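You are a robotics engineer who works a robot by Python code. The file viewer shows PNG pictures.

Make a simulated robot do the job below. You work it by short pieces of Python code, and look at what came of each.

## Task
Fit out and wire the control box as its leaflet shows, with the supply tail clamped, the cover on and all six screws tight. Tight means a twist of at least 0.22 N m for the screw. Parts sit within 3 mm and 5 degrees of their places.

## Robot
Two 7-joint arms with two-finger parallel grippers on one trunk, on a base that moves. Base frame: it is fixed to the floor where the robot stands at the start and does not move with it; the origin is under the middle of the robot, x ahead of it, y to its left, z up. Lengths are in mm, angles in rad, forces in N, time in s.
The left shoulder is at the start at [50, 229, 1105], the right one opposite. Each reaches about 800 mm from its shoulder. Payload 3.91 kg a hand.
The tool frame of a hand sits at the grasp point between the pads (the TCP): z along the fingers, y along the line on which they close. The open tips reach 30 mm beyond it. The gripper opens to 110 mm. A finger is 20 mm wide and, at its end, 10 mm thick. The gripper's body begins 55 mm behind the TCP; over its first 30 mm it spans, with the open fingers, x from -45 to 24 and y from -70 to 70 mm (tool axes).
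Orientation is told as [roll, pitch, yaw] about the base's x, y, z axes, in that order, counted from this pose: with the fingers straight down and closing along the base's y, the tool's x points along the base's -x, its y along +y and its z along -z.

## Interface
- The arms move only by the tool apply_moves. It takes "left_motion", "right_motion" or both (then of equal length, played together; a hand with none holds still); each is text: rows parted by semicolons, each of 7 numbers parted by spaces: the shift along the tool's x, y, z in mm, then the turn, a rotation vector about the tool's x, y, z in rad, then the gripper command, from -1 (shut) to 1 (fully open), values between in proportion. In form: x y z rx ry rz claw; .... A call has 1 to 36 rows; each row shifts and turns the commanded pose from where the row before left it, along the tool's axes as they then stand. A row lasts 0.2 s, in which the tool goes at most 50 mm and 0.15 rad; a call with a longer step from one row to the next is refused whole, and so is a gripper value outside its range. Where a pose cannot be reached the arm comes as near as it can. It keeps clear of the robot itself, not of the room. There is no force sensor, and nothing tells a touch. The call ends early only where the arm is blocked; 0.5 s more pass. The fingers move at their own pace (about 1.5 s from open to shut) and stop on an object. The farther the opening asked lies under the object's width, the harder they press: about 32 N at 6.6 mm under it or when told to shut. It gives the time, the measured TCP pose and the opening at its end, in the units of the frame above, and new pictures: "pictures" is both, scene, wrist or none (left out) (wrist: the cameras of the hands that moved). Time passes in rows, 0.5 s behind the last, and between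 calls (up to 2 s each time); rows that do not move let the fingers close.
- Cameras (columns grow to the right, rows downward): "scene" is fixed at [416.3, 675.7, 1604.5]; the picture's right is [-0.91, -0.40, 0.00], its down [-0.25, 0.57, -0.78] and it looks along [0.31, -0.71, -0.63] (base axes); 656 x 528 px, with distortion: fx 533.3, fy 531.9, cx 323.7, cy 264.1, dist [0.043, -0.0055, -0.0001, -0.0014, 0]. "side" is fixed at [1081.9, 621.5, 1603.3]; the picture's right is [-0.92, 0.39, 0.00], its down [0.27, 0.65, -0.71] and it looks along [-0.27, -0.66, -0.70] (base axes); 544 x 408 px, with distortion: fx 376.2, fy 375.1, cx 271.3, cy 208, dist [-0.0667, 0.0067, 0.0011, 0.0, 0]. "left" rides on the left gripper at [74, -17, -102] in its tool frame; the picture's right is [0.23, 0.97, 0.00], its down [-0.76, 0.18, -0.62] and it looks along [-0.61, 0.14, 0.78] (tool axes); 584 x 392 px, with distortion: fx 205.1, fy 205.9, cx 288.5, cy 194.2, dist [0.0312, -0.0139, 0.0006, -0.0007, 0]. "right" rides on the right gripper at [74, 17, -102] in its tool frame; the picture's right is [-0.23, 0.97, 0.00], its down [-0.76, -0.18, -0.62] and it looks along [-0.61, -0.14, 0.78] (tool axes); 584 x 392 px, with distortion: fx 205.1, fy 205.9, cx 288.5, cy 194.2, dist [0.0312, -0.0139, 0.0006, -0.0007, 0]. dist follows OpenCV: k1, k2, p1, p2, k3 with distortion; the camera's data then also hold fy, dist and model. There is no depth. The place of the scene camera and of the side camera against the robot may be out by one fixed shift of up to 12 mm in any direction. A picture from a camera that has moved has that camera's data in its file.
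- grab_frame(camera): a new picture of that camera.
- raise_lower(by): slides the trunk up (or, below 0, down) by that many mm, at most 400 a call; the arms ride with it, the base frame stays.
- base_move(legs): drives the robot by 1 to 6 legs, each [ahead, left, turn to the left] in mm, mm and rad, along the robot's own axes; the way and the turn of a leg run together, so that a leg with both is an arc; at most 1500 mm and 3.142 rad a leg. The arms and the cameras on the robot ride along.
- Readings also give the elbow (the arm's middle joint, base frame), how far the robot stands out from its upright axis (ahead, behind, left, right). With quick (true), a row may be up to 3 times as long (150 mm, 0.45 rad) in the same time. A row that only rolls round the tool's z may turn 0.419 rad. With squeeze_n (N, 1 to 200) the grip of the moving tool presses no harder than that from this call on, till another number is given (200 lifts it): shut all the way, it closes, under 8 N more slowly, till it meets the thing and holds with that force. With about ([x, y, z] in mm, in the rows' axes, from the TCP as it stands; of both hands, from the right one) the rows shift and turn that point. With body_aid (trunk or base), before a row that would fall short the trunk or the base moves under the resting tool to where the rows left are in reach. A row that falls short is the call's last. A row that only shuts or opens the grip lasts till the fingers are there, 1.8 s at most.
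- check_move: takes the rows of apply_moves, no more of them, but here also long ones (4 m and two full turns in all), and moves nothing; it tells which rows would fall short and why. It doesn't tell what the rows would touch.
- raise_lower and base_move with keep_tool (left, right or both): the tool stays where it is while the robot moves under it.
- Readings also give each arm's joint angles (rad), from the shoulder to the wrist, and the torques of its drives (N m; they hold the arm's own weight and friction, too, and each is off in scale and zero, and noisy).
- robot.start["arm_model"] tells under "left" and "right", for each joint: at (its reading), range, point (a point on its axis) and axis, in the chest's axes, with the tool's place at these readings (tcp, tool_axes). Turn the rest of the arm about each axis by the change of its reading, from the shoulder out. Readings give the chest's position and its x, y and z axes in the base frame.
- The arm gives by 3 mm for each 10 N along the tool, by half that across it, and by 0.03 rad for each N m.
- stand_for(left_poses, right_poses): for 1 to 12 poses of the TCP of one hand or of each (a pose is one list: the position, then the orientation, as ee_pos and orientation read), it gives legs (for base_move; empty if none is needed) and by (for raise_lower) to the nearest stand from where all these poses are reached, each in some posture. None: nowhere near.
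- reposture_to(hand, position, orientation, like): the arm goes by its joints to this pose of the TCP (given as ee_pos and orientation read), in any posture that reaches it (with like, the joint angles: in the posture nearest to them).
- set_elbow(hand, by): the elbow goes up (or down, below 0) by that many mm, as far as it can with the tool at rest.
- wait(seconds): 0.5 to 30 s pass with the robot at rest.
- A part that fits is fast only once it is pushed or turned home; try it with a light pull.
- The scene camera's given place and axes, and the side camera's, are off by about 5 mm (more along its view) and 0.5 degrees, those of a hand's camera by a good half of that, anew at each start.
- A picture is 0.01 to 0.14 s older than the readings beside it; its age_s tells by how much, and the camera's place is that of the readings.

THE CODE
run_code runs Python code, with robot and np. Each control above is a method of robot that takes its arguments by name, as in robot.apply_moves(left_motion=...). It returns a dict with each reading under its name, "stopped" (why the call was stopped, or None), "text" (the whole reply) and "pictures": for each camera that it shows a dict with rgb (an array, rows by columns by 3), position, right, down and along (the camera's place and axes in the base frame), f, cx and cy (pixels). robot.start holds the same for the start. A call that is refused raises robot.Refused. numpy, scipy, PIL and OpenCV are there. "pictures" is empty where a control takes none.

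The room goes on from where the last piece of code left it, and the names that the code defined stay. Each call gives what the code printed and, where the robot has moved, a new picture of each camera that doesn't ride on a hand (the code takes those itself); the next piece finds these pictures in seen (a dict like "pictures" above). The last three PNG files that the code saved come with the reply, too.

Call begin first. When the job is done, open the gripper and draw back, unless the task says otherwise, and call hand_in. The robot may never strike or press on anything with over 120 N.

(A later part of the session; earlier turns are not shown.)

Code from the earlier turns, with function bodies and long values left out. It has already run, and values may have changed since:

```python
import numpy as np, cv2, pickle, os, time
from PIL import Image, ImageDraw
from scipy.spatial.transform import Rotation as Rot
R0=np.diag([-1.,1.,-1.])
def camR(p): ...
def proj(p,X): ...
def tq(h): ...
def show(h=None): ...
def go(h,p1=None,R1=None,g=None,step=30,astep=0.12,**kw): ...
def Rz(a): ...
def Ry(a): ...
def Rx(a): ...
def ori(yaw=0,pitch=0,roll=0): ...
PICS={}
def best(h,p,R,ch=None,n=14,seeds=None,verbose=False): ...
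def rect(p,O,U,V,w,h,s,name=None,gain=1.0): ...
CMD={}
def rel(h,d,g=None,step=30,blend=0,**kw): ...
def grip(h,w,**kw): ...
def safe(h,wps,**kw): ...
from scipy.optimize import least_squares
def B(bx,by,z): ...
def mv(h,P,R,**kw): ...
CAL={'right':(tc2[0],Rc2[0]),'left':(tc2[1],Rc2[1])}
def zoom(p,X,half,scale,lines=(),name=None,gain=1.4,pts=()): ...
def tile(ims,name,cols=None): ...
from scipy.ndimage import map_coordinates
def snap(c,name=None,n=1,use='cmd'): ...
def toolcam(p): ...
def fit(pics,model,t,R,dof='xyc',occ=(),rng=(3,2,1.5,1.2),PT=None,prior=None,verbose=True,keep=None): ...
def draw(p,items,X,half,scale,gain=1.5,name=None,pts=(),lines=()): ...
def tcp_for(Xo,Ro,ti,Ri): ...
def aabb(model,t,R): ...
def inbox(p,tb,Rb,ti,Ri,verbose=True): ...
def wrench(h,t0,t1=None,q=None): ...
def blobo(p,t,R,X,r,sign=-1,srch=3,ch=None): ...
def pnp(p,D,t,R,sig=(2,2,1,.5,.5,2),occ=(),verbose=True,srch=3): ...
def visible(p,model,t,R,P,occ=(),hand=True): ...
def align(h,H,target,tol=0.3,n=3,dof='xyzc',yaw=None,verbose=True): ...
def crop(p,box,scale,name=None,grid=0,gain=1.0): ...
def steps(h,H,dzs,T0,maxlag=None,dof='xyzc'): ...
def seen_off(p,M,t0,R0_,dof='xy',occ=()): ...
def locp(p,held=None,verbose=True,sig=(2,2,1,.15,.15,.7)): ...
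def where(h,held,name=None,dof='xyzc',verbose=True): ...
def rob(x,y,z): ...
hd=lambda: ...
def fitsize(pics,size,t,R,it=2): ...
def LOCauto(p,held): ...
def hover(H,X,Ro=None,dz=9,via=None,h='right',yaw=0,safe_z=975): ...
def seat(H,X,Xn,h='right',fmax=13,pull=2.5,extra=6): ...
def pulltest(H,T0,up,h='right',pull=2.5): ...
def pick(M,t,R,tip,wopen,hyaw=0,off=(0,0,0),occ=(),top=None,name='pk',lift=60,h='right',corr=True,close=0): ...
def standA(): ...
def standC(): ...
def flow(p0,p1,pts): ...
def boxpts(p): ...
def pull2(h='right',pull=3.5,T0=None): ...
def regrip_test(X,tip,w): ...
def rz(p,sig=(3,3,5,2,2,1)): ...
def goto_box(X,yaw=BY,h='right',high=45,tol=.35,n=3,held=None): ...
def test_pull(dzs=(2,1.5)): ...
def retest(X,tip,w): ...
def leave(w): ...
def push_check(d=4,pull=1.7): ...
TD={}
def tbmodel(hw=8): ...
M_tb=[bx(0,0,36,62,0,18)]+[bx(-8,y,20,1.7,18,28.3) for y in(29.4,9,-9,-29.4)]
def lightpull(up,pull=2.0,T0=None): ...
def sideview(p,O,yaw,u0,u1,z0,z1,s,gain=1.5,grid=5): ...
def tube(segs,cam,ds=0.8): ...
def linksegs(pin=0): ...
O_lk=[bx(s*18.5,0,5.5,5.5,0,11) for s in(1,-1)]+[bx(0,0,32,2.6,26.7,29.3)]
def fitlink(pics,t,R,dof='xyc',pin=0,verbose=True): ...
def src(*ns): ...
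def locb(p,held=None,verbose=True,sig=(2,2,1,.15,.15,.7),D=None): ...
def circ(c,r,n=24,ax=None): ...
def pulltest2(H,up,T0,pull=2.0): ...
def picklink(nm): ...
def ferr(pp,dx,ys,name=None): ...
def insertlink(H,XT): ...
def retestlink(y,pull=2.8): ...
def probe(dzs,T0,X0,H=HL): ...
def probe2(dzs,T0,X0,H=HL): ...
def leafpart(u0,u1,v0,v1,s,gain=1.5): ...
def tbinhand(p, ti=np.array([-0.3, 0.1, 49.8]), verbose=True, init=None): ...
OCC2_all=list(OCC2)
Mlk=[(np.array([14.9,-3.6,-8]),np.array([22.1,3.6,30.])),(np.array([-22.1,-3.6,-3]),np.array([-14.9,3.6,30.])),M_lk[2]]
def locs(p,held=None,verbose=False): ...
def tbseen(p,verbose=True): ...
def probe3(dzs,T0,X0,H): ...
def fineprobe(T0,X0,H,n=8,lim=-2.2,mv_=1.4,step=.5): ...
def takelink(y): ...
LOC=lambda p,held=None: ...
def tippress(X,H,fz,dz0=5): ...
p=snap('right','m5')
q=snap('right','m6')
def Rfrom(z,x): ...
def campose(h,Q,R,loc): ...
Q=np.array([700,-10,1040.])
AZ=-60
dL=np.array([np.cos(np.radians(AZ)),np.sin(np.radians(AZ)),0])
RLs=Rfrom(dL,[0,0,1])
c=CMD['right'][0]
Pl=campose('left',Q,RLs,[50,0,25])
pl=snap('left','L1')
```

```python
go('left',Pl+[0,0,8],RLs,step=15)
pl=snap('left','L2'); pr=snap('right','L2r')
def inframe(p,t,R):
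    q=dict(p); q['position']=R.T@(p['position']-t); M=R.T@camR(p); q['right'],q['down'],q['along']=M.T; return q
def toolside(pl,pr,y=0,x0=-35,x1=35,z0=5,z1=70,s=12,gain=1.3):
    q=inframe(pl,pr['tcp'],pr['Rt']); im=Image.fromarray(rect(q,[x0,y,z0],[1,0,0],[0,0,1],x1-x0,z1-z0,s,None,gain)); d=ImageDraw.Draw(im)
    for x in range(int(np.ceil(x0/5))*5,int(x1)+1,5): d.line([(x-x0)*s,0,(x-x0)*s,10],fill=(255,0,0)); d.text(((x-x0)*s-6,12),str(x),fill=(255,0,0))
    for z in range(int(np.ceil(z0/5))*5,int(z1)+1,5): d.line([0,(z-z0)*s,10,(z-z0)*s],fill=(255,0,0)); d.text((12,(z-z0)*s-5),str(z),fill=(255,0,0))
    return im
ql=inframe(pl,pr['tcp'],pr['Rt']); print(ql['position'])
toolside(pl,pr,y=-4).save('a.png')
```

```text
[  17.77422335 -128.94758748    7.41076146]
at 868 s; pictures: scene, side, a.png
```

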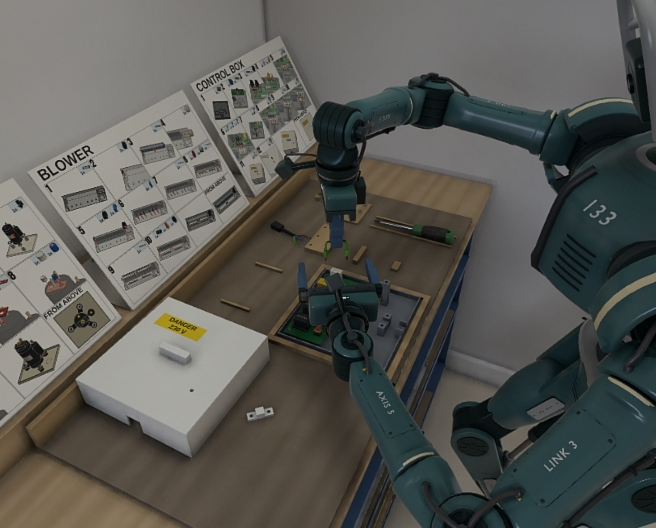

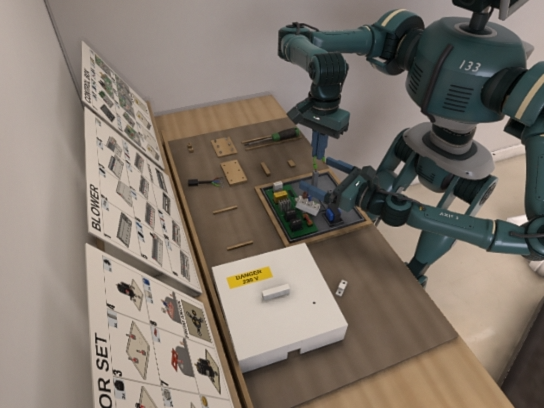

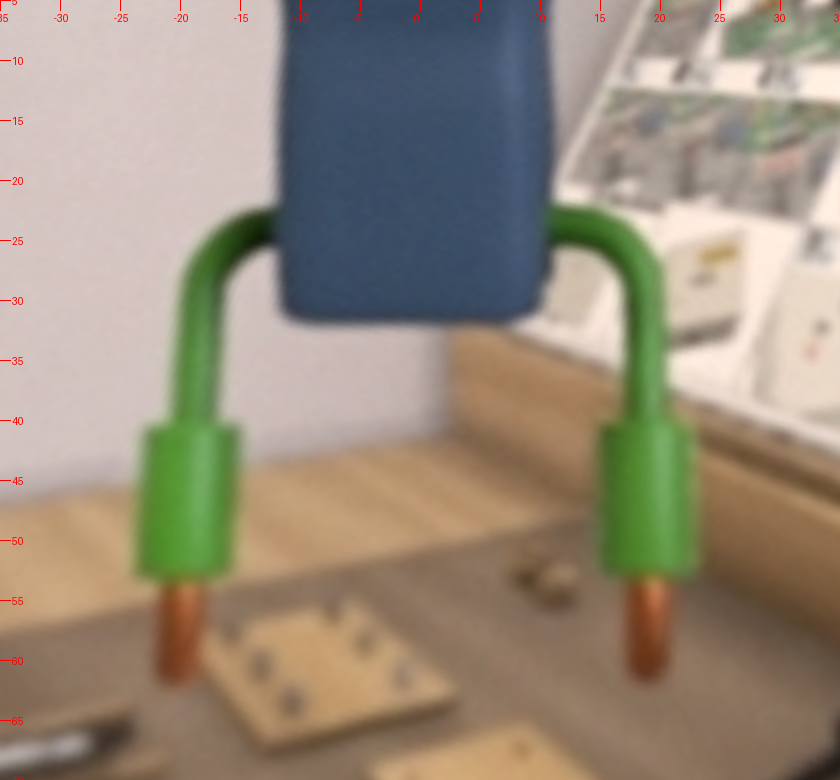

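```python
def swingpose(a,dx=-.3,zb=22.6):
    Ri=Rx(a)@R0.T; return np.array([dx,.25,zb])-Ri@np.array([0,0,28.]),Ri
print(Rx(14).round(2))
pt=toolcam(pr); ims=[]
for a in (13,15,17):
    ti,Ri=swingpose(a); L=[((circ([-18.5,0,z],r)@Ri.T+ti),col) for z,r,col in((0,3.8,(255,0,0)),(11.5,3.8,(255,255,0)),(-8,1.8,(0,255,255)))]
    ims.append(zoom(pt,[18.5,-4,42],(16,22),14,lines=L))
tile(ims,'a1.png',cols=3)
go('left',Pl-dL*150+[0,0,60],RLs,step=25)
r=mv('right',B(-5,15,985),ori(-91.55)); pa=snap('right','n1')
r=mv('right',B(20,10,985),ori(-1.55)); pb=snap('right','n2')
r=mv('right',B(0,0,985),ori(-271.55)); pc=snap('right','n3') if r else None
tile([zoom(pp,B(10,15,865),(60,50),6) for pp in (pa,pb,pc) if pp],'a2.png',cols=3)
```

```text
[[ 1.    0.    0.  ]
 [ 0.    0.97 -0.24]
 [ 0.    0.24  0.97]]
at 885 s; pictures: scene, side, a1.png
```

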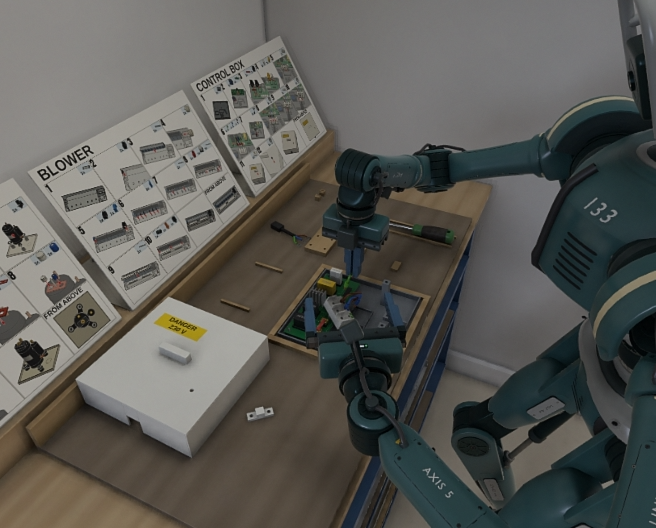

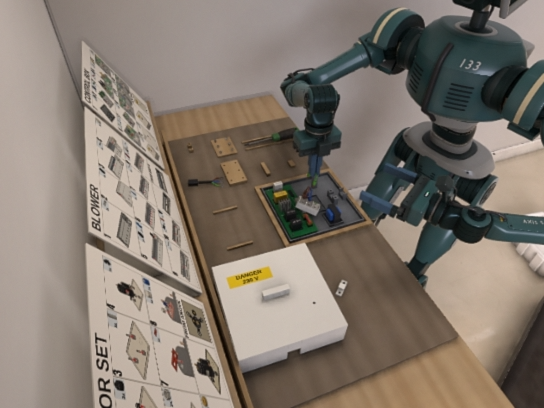

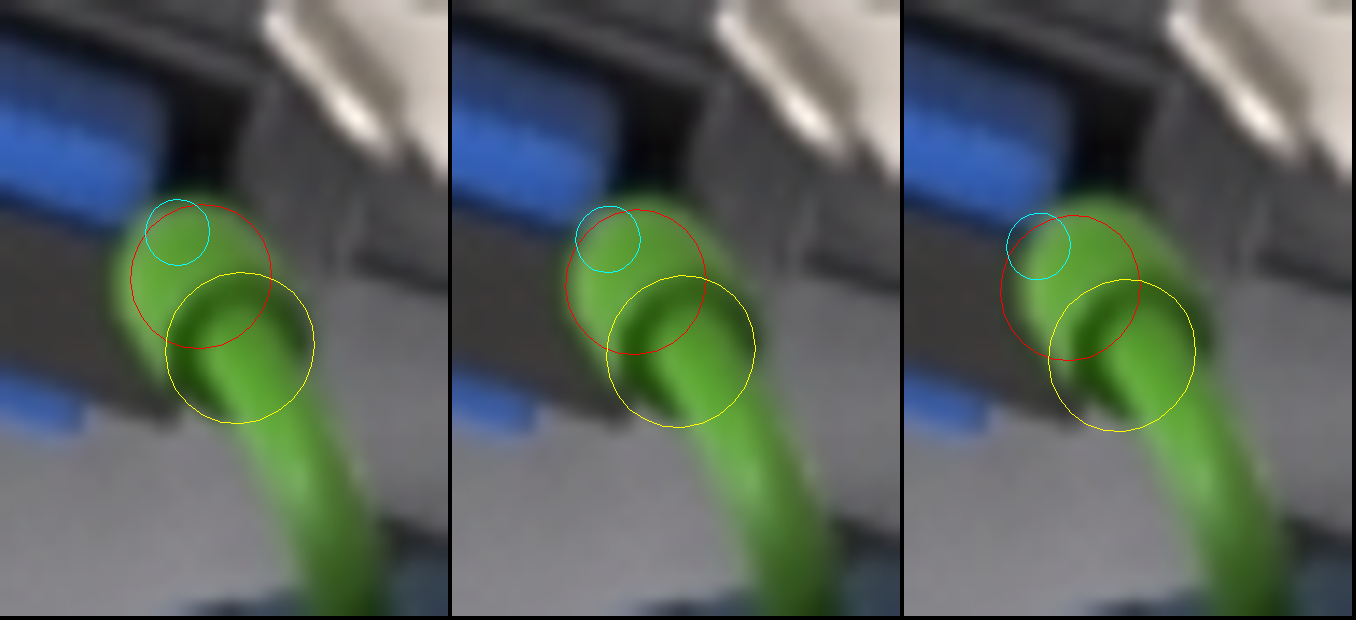

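```python
tile([zoom(pp,B(10,15,865),(60,50),7) for pp in (pa,pb,pc,PICS['m6']) if pp],'a.png',cols=2)
```

```text
at 885 s; pictures: a.png
```

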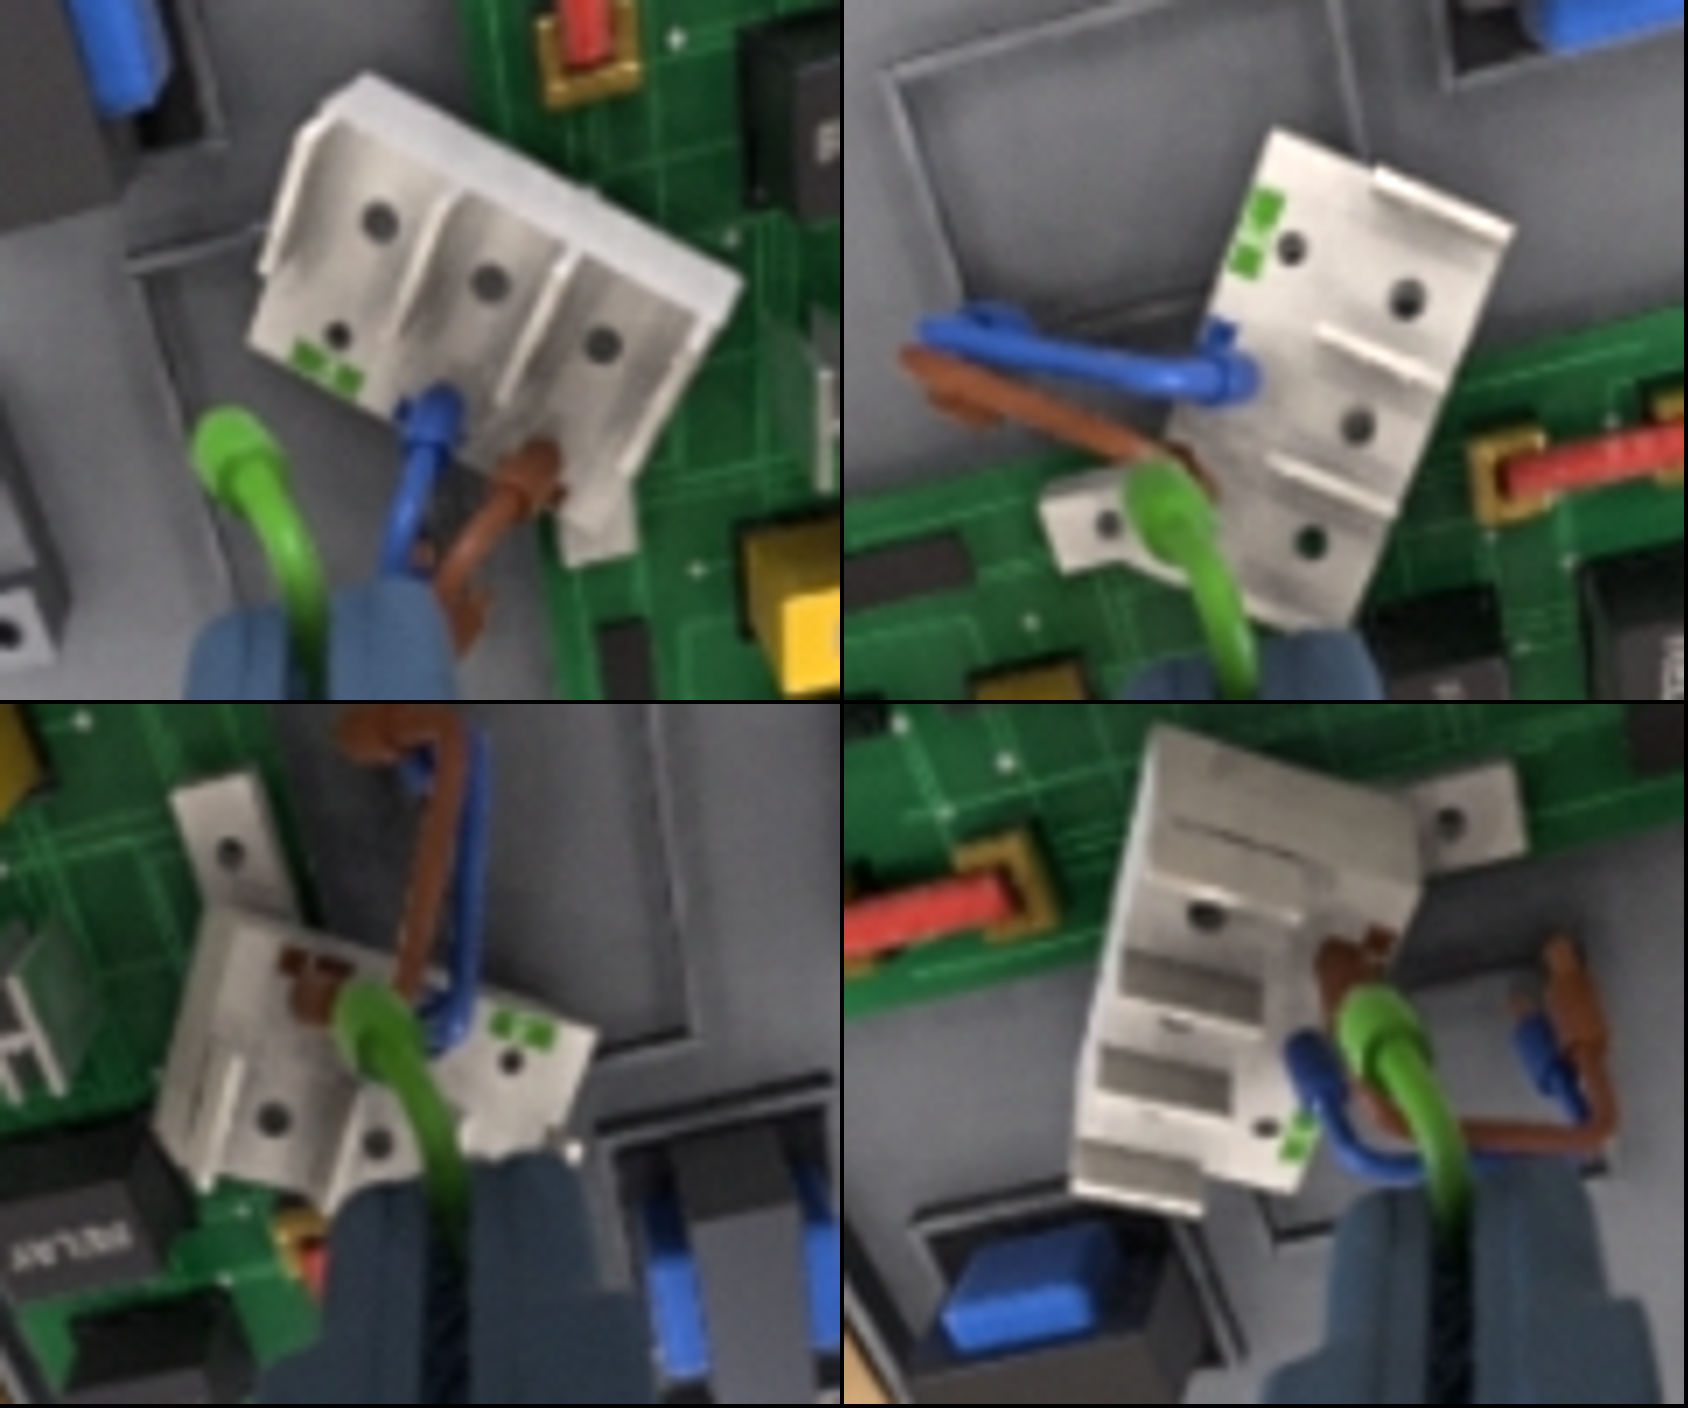

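```python
def zpx(p,X,half,scale,xy):
    u,v=proj(p,X)[0]; hw,hh=(half,half) if np.isscalar(half) else half
    return np.array([int(u-hw),int(v-hh)])+np.array(xy,float)/scale-.5
VW=[pa,pb,pc,PICS['m6']]; Xc=B(10,15,865)
# put every view into the box frame by its static marks
OCC2=OCC2_all[:8]
def boxcam(p,verbose=True):
    tb,Rb=locs(p,None,verbose); q=inframe(p,tb,Rb); q['tcp']=Rb.T@(p['tcp']-tb); q['Rt']=Rb.T@p['Rt']; return q
VB_=[boxcam(p) for p in VW]
obs={'s2':[(0,(380,222)),(1,(563,300))],'s1':[(0,(490,283)),(1,(513,427)),(2,(377,440))],'s0':[(0,(603,345)),(1,(467,541)),(2,(273,416)),(3,(363,210))],'w2':[(0,(338,335)),(1,(447,247)),(2,(511,356)),(3,(422,423))]}
def res(x):
    R=Rot.from_rotvec(x[3:]).as_matrix(); e=[]
    for k,l in obs.items():
        for i,xy in l: e+=list(proj(VB_[i],R@TD[k][0]+x[:3])[0]-zpx(VW[i],Xc,(60,50),7,xy))
    return np.array(e)
s_=least_squares(res,np.r_[15,20,850,0,0,-2.0]); tF=s_.x[:3]; RF=Rot.from_rotvec(s_.x[3:]).as_matrix(); print(tF.round(2),RF.round(3),np.abs(s_.fun).max())
tF,RF=fit(VB_,M_tb,tF,RF,'xyzabc'); print(tF.round(2),RF.round(3))
def lkpose(y,a,up=0):
    R=RF@Rz(a); return tF+RF@np.array([10,y,18+up])+R@np.array([18.5,0,0]),R
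ims=[]
for q in VB_:
    it=[(M_tb,tF,RF)]
    for y,a in((0,0),(18,0)):
        t,R=lkpose(y,a); it.append((O_lk,t,R,tube(linksegs(8),R.T@(q['position']-t))))
    ims.append(draw(q,it,[10,5,870],(65,55),7))
tile(ims,'a.png',cols=2)
for sx in(-18,18):
    for sy in(-31,31): print(sx,sy,(tF+RF@np.array([sx,sy,0])).round(1))
```

```text
pnp 7 marks, shift [ 0.26 -0.63 -0.08  0.    0.01  0.09] max res 0.25 []
pnp 6 marks, shift [ 0.25 -0.47 -0.44  0.01  0.   -0.11] max res 0.22 []
pnp 11 marks, shift [-0.27 -1.16 -0.35 -0.01 -0.05 -0.04] max res 1.02 ['d6']
pnp 10 marks, shift [ 0.29 -1.55 -0.93  0.06  0.01 -0.19] max res 0.61 []
[ 23.49  19.26 852.38] [[-0.518  0.768 -0.378]
 [-0.827 -0.562 -0.01 ]
 [-0.22   0.307  0.926]] 0.4244060141478485
fit t [ 23.51  19.36 853.15] n 900 / 1948 res 0.35
[ 23.51  19.36 853.15] [[-0.514  0.768 -0.381]
 [-0.826 -0.563 -0.019]
 [-0.229  0.305  0.925]]
-18 -31 [  8.9  51.7 847.8]
-18 31 [ 56.6  16.8 866.7]
18 -31 [ -9.6  21.9 839.6]
18 31 [ 38.1 -13.  858.5]
at 885 s; pictures: a.png
```

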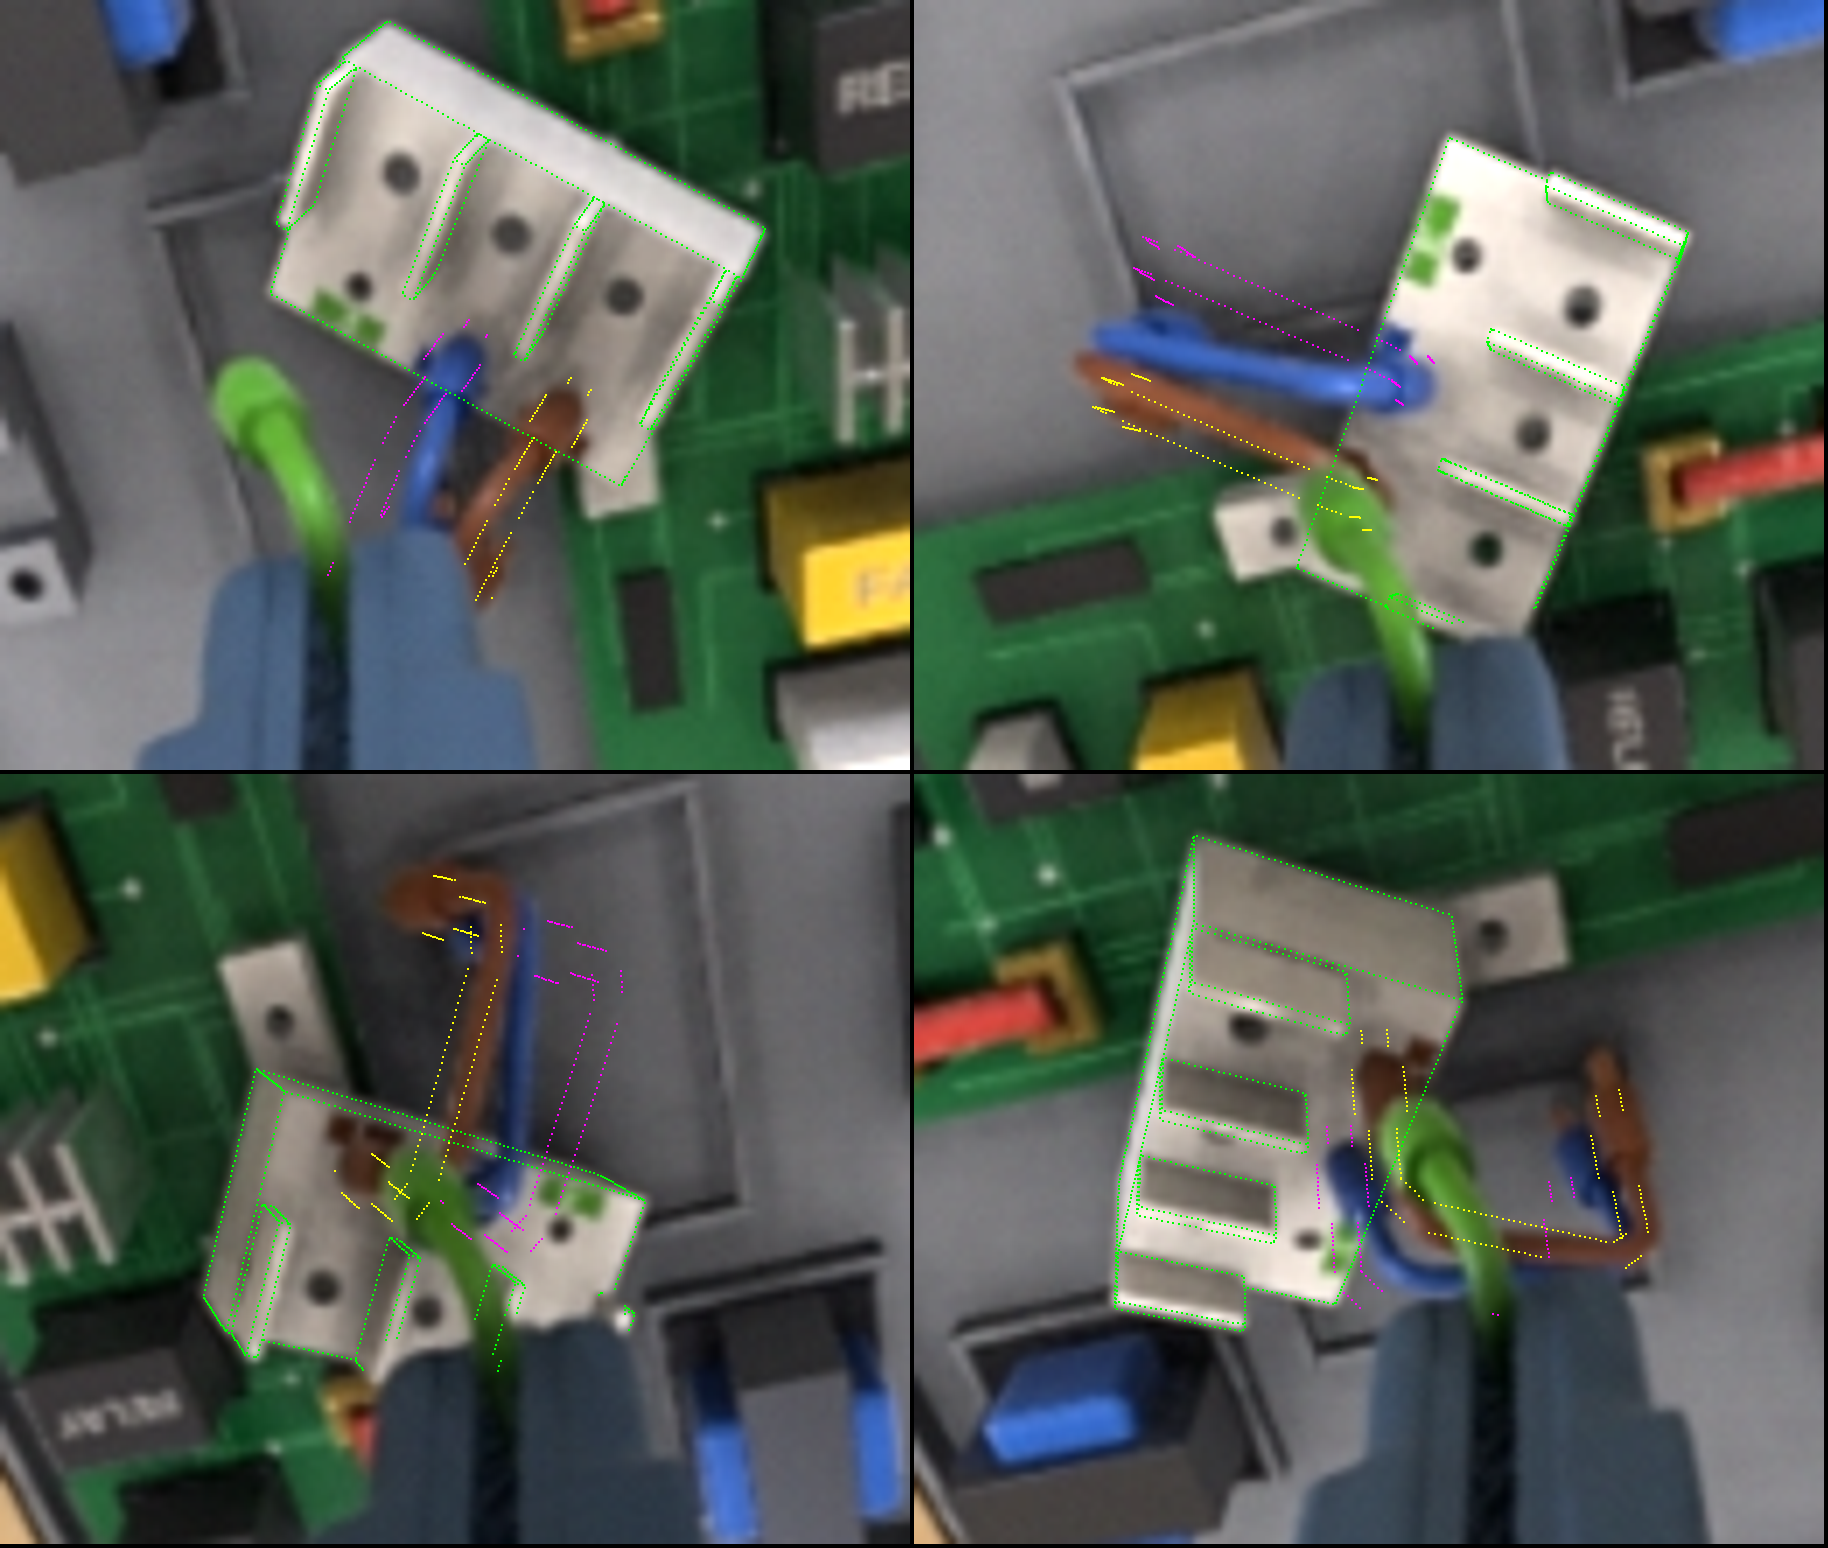

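```python
from scipy.optimize import minimize
def cmap(p,col):
    a=p['rgb'].astype(np.float32)+8; s=a.sum(2); r,g,b=a[...,0]/s,a[...,1]/s,a[...,2]/s
    m={'blue':(b-r-.12)/.18,'brown':(r-g-.08)/.1*(r>b+.08),'green':(g-np.maximum(r,b)-.08)/.1}[col]
    return np.clip(m,0,1).astype(np.float32)
def linkline():
    P=[(x,0,28) for x in np.arange(-11,11.1,2)]
    for s in(1,-1):
        P+=[(s*(11.5+7*np.sin(a)),0,21+7*np.cos(a)) for a in np.linspace(.2,1.57,5)]+[(s*18.5,0,z) for z in(19,17,15,13)]
        for z in(1.5,4,6.5,9.5): P+=[(s*18.5+dx,dy,z) for dx,dy in((2,0),(-2,0),(0,2),(0,-2))]
    return np.array(P,float)
LL=linkline()
def colfit(views,col,t,R,sig=(4,4,4,15,15,15),blur=(3,1.8,1.1),piv=(0,0,14)):
    x=np.zeros(6); piv=np.array(piv,float); sig=np.array(sig,float)
    def ps(x):
        Rn=R@Rot.from_rotvec(np.radians(x[3:])).as_matrix(); return t+R@(piv+x[:3])-Rn@piv,Rn
    for b in blur:
        Ms=[cv2.GaussianBlur(cmap(v,col),(0,0),b) for v in views]
        def f(y):
            tt,Rn=ps(y*sig); X=LL@Rn.T+tt
            return -sum(map_coordinates(M,proj(v,X)[:,::-1].T,order=1).mean() for v,M in zip(views,Ms))+.003*(y**2).sum()
        r=minimize(f,x/sig,method='Powell',options=dict(xtol=1e-3,ftol=1e-6)); x=r.x*sig
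    print(col,'shift',x.round(2),'score %.2f'%(-r.fun/len(views))); return ps(x)
LP={}
for col,y,a in(('blue',0,12),('brown',18,0)):
    t,R=lkpose(y,a,1); t,R=colfit(VB_,col,t,R); LP[col]=(t,R)
    print(' TB-end ferrule bottom in TB frame',(RF.T@(t+R@np.array([-18.5,0,0])-tF)).round(1),'free end',(RF.T@(t+R@np.array([18.5,0,0])-tF)).round(1),'up axis',(RF.T@R[:,2]).round(2),'| bar in box',(t+R@np.array([-12,0,28])).round(1),(t+R@np.array([12,0,28])).round(1),'free pin tip',(t+R@np.array([18.5,0,-8])).round(1))
ims=[]
for q in VB_:
    it=[(O_lk,t,R,tube(linksegs(8),R.T@(q['position']-t))) for t,R in LP.values()]
    ims.append(draw(q,it,[5,0,875],(55,45),8))
tile(ims,'a.png',cols=2)
```

```text
blue shift [ 3.59  1.49 -4.04 -8.72 12.15  0.22] score 0.49
 TB-end ferrule bottom in TB frame [11.1 -0.2 19.3] free end [46.6  6.9 11.5] up axis [0.17 0.19 0.97] | bar in box [ -0.1  -3.5 891.6] [ -6.5 -25.  883.1] free pin tip [  2.9 -21.1 848. ]
brown shift [ 2.81 -1.37 -4.2   7.39 10.53 -0.34] score 0.51
 TB-end ferrule bottom in TB frame [10.6 18.3 18.5] free end [47.  18.5 11.8] up axis [ 0.18 -0.13  0.97] | bar in box [  6.5  -8.  893.9] [ -3.9 -27.5 884.5] free pin tip [ 13.6 -29.3 852.4]
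at 885 s; pictures: a.png
```

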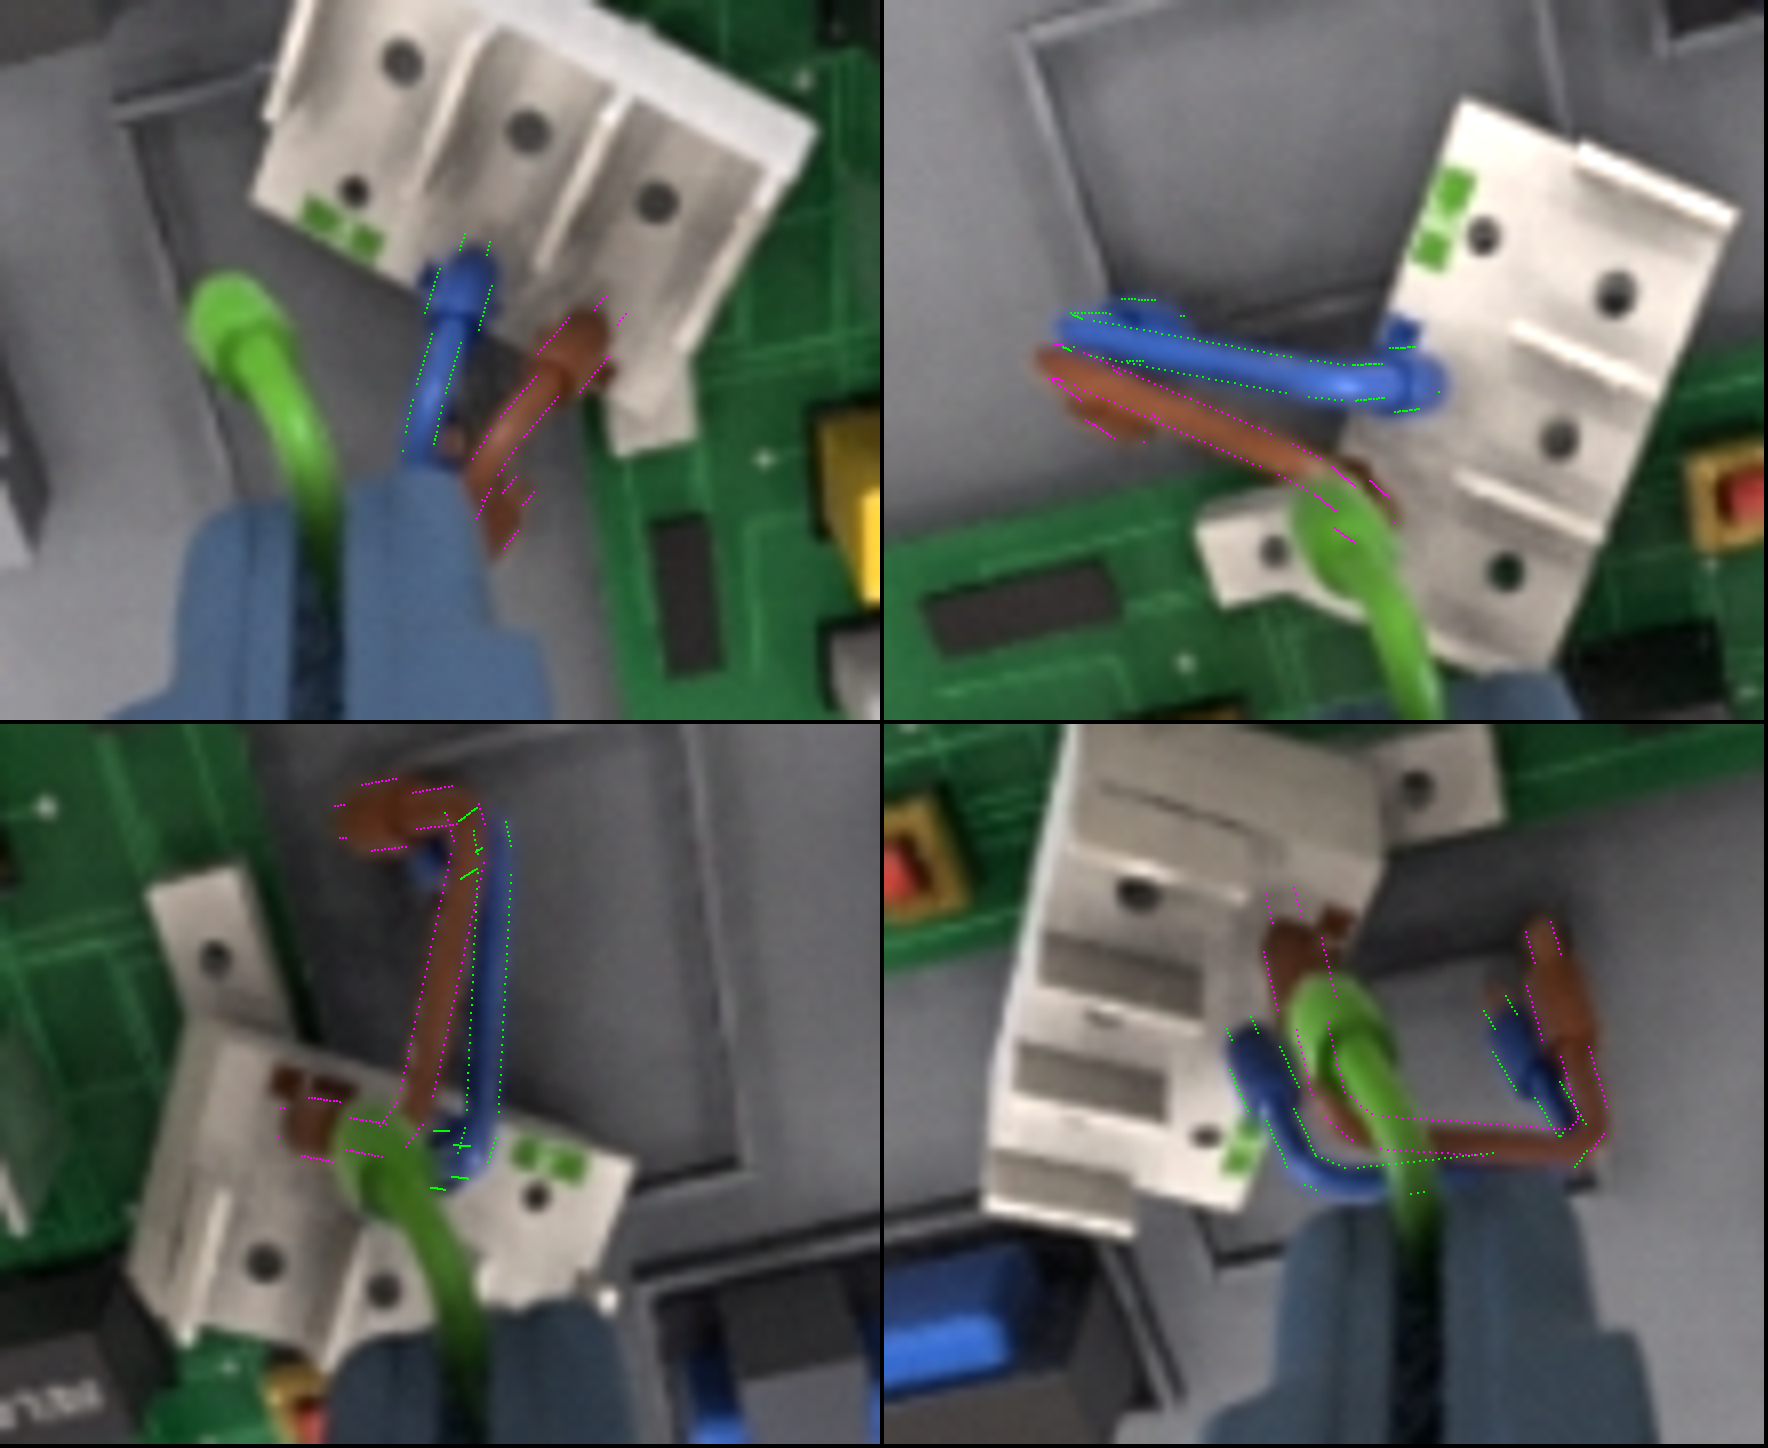

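```python
for n in ('m0','m2','m3'):
    pt=toolcam(PICS[n]); t,R=tbinhand(PICS[n],verbose=False); t,R=fit(pt,M_tb,t,R,'xyzabc',verbose=False); print(n,'TB in hand',t.round(1),np.degrees(Rot.from_matrix(R@R0).as_rotvec()).round(1))
    for col,y in(('blue',0),('brown',18)):
        for a0 in (0,10):
            R1=R@Ry(a0); tl=t+R@np.array([10,y,18])+R1@np.array([18.5,0,0]); print('  start sag',a0,end=' '); colfit([pt],col,tl,R1,sig=(.3,.3,.3,10,10,10),piv=(-18.5,0,-3))
```

```text
m0 TB in hand [29.  18.4 67.5] [-0.3  0.7 -0.3]
  start sag 0 blue shift [ 0.17 -0.2   0.03  0.63 21.17 -0.36] score 0.62
  start sag 10 blue shift [ 0.13 -0.19  0.05  0.7  15.61 -0.33] score 0.63
  start sag 0 brown shift [ 0.29  0.23  0.13  0.24 10.08  0.54] score 0.76
  start sag 10 brown shift [0.32 0.16 0.21 0.02 0.67 0.67] score 0.76
m2 TB in hand [28.7 18.2 67.9] [ 0.4  0.6 -0.3]
  start sag 0 blue shift [-0.07 -0.08 -0.08  1.89 45.11 -0.58] score 0.68
  start sag 10 blue shift [-0.04 -0.03 -0.07  1.96 36.1  -0.55] score 0.71
  start sag 0 brown shift [ 0.25  0.2   0.1   0.33 11.87  0.2 ] score 0.69
  start sag 10 brown shift [0.28 0.15 0.16 0.13 3.08 0.28] score 0.69
m3 TB in hand [28.5 17.7 68.2] [ 1.   0.1 -0.2]
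  start sag 0 blue shift [-0.03  0.12 -0.05  0.33 29.2   1.91] score 0.68
  start sag 10 blue shift [-0.05  0.09 -0.07  0.15 29.22  2.23] score 0.70
  start sag 0 brown shift [ 0.29  0.07  0.09  1.63 11.48  0.62] score 0.68
  start sag 10 brown shift [ 0.4  -0.    0.23  1.23  2.35  0.65] score 0.67
at 885 s; pictures: none, as the robot has not moved
```

```python
HO=np.array([838.9,-277.8,844.5]); HR=Rz(-1.6)
HD={'%d%d'%(i,j):(np.array([sx*18.55,y,0.]),2.2,-1,None) for i,sx in enumerate((1,-1)) for j,y in enumerate((40,0,-40))}
HOCC=[]
def loch(p,held=None,verbose=True):
    occ=list(HOCC)
    if held is not None:
        m,ti,Ri=held; occ+=aabb(m,HR.T@(p['tcp']+p['Rt']@ti-HO),HR.T@p['Rt']@Ri)
    return pnp(p,HD,HO,HR,sig=(2,2,1,.15,.15,.7),occ=occ,verbose=verbose)
def wherex(H,locf,h='right'):
    p=snap(h); tb,Rb=locf(p,H); p['box']=(tb,Rb); X,R=inbox(p,tb,Rb,H[1],H[2]); return p,X,R
def alignx(H,locf,Xt,n=2,tol=.35,h='right'):
    for i in range(n+1):
        p,X,R=wherex(H,locf,h); d=np.array(Xt)-X
        if i==n or (np.abs(d[:2]).max()<tol and abs(d[2])<1): break
        rel(h,p['box'][1]@d*(1 if i==0 else .8),step=5)
    return p,X,R
ti,Ri=swingpose(13.7,dx=0); HGs=(Mlk,ti,Ri)
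P,R=tcp_for(HO+HR@np.array([0,40,0]),HR,ti,Ri)
c=CMD['right'][0]; r=mv('right',[c[0],c[1],1000],ori(-1.6)); r=mv('right',P+[0,0,80],R); go('right',P+[0,0,35],R,step=10)
p,X,Rn=wherex(HGs,loch); rel('right',HR@(np.array([0,40,12])-X),step=6)
p,X,Rn=alignx(HGs,loch,[0,40,12])
tb,Rb=p['box']; zoom(p,tb+Rb@np.array([-18.5,40,5]),(40,40),10,name='a.png',lines=[(circ([-18.55,40,0],2.2)@Rb.T+tb,(255,0,0)),((circ([-18.5,0,-8],1.8)@Ri.T+ti)@p['Rt'].T+p['tcp'],(0,255,255)),((circ([-18.5,0,0],3.8)@Ri.T+ti)@p['Rt'].T+p['tcp'],(255,255,0))])
```

```text
pnp 5 marks, shift [ 1.5   0.34 -0.61  0.    0.01  0.07] max res 0.15 []
part in box [-1.87 39.8  35.87] rot [-0.06 -0.04 -0.06]
pnp 4 marks, shift [ 0.75 -0.9  -0.79  0.01  0.02  0.04] max res 0.17 []
part in box [ 1.16 41.29 12.09] rot [-0.06 -0.05 -0.03]
pnp 4 marks, shift [-0.03 -0.86 -0.84  0.01  0.02  0.01] max res 0.24 []
part in box [ 0.7  39.98 12.42] rot [-0.06 -0.05 -0.03]
pnp 4 marks, shift [-0.05 -0.47 -0.9   0.01  0.03 -0.07] max res 0.25 []
part in box [-0.08 39.31 12.07] rot [-0.06 -0.06  0.05]
at 899 s; pictures: scene, side, a.png
```

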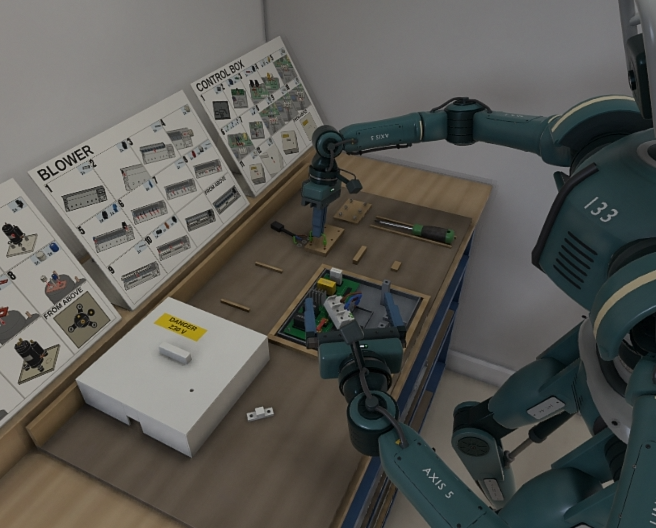

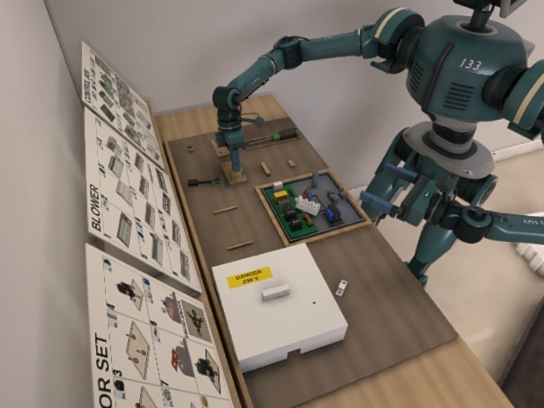

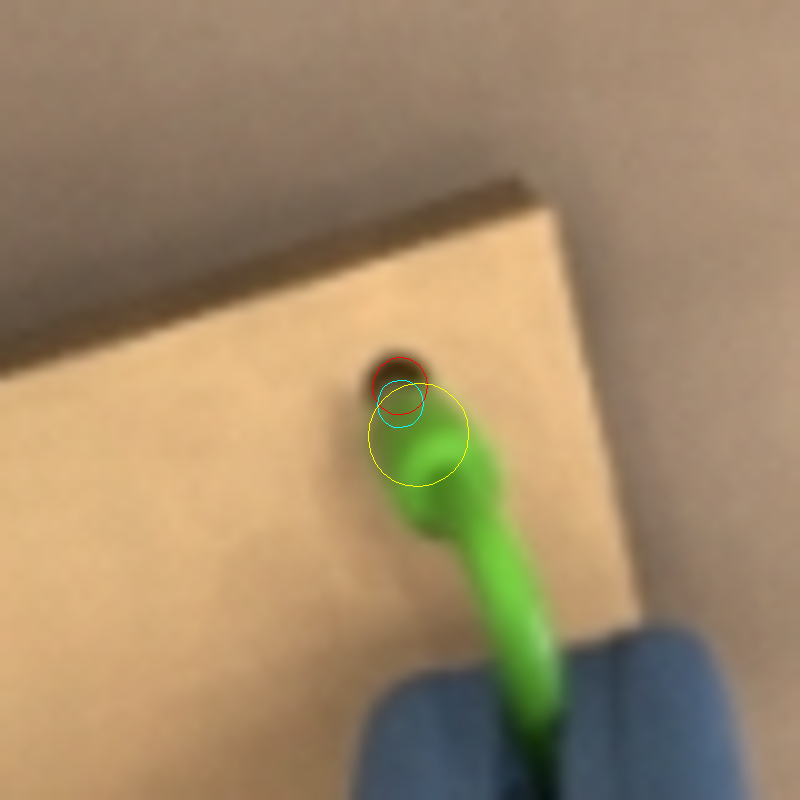

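```python
def lowerx(H,locf,X,zt,h='right',maxlag=1.8,step=2.5):
    T0=tq(h); z0=X[2]; gone=0
    while gone<z0-zt-.05:
        dz=min(step,z0-zt-gone); gone+=dz; rel(h,[0,0,-dz],step=2.5)
        p=snap(h); tb,Rb=locf(p,H,False); p['box']=(tb,Rb); X,R=inbox(p,tb,Rb,H[1],H[2],False); lag=X[2]-(z0-gone)
        print('part',X.round(2),'lag %.1f'%lag,wrench(h,T0)[0].round(1))
        if lag>maxlag: return False,p,X
    return True,p,X
rel('right',[0,.4,0])
ok,p,X=lowerx(HGs,loch,X,.6)
if ok:
    grip('right',12); Rr_=CMD['right'][1]; rel('right',-Rr_[:,2]*15,step=5); rel('right',[0,0,40],step=10,blend=1)
    p=snap('right'); zoom(p,HO+[0,40,10],(60,50),7,name='a.png')
    HOCC+=aabb(Mlk,np.array([0,40,0.]),np.eye(3))
```

```text
part [ 0.15 38.28  9.8 ] lag 0.2 [-0.9 -0.5 -0.1]
part [-0.21 39.02  7.46] lag 0.4 [-2.7 -1.4 -1.4]
part [-0.87 38.54  7.97] lag 3.4 [-1.1  0.1 -7.5]
at 901 s; pictures: scene, side
```

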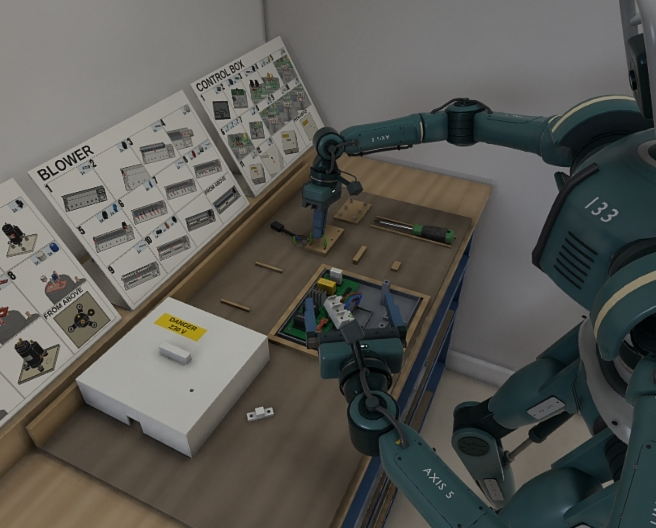

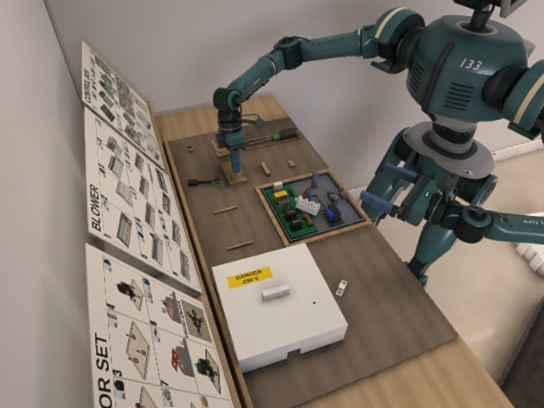

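```python
rel('right',[0,0,4.8],step=2.5)
p,X,Rn=alignx(HGs,loch,[0,40,9.5],n=3)
tb,Rb=p['box']; im0=zoom(p,tb+Rb@np.array([-18.5,40,5]),(30,30),10,lines=[(circ([-18.55,40,0],2.2)@Rb.T+tb,(255,0,0)),((circ([-18.5,0,-8],1.8)@Ri.T+ti)@p['Rt'].T+p['tcp'],(0,255,255)),((circ([-18.5,0,0],3.8)@Ri.T+ti)@p['Rt'].T+p['tcp'],(255,255,0))])
ok,p,X=lowerx(HGs,loch,X,.6)
if ok:
    grip('right',12); Rr_=CMD['right'][1]; rel('right',-Rr_[:,2]*15,step=5); rel('right',[0,0,40],step=10,blend=1)
    HOCC+=aabb(Mlk,np.array([0,40,0.]),np.eye(3))
p=snap('right'); tile([im0,zoom(p,HO+[0,40,10],(60,50),6)],'a.png')
```

```text
pnp 4 marks, shift [ 0.49  0.85 -1.02  0.01  0.02  0.04] max res 0.18 []
part in box [-0.22 38.41  9.48] rot [-0.05 -0.06 -0.08]
pnp 4 marks, shift [ 0.09  0.25 -1.18  0.01  0.02 -0.03] max res 0.21 []
part in box [ 0.19 40.58  9.79] rot [-0.05 -0.07  0.02]
pnp 4 marks, shift [ 0.96  0.36 -0.87  0.02  0.02 -0.03] max res 0.18 []
part in box [-0.89 40.04  9.34] rot [-0.06 -0.06 -0.  ]
pnp 4 marks, shift [ 0.99  0.56 -0.59  0.01  0.01 -0.03] max res 0.17 []
part in box [-0.39 40.01  8.92] rot [-0.05 -0.06  0.  ]
part [ 0.02 40.19  6.71] lag 0.3 [ 0.3  0.2 -1.7]
part [-0.1  40.29  4.46] lag 0.5 [ 0.3  0.3 -1.9]
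part [ 0.41 39.74  2.23] lag 0.8 [-1.2 -0.8 -1. ]
part [ 0.5  39.69  1.27] lag 0.7 [-0.4 -0.3 -1.8]
at 908 s; pictures: scene, side, a.png
```

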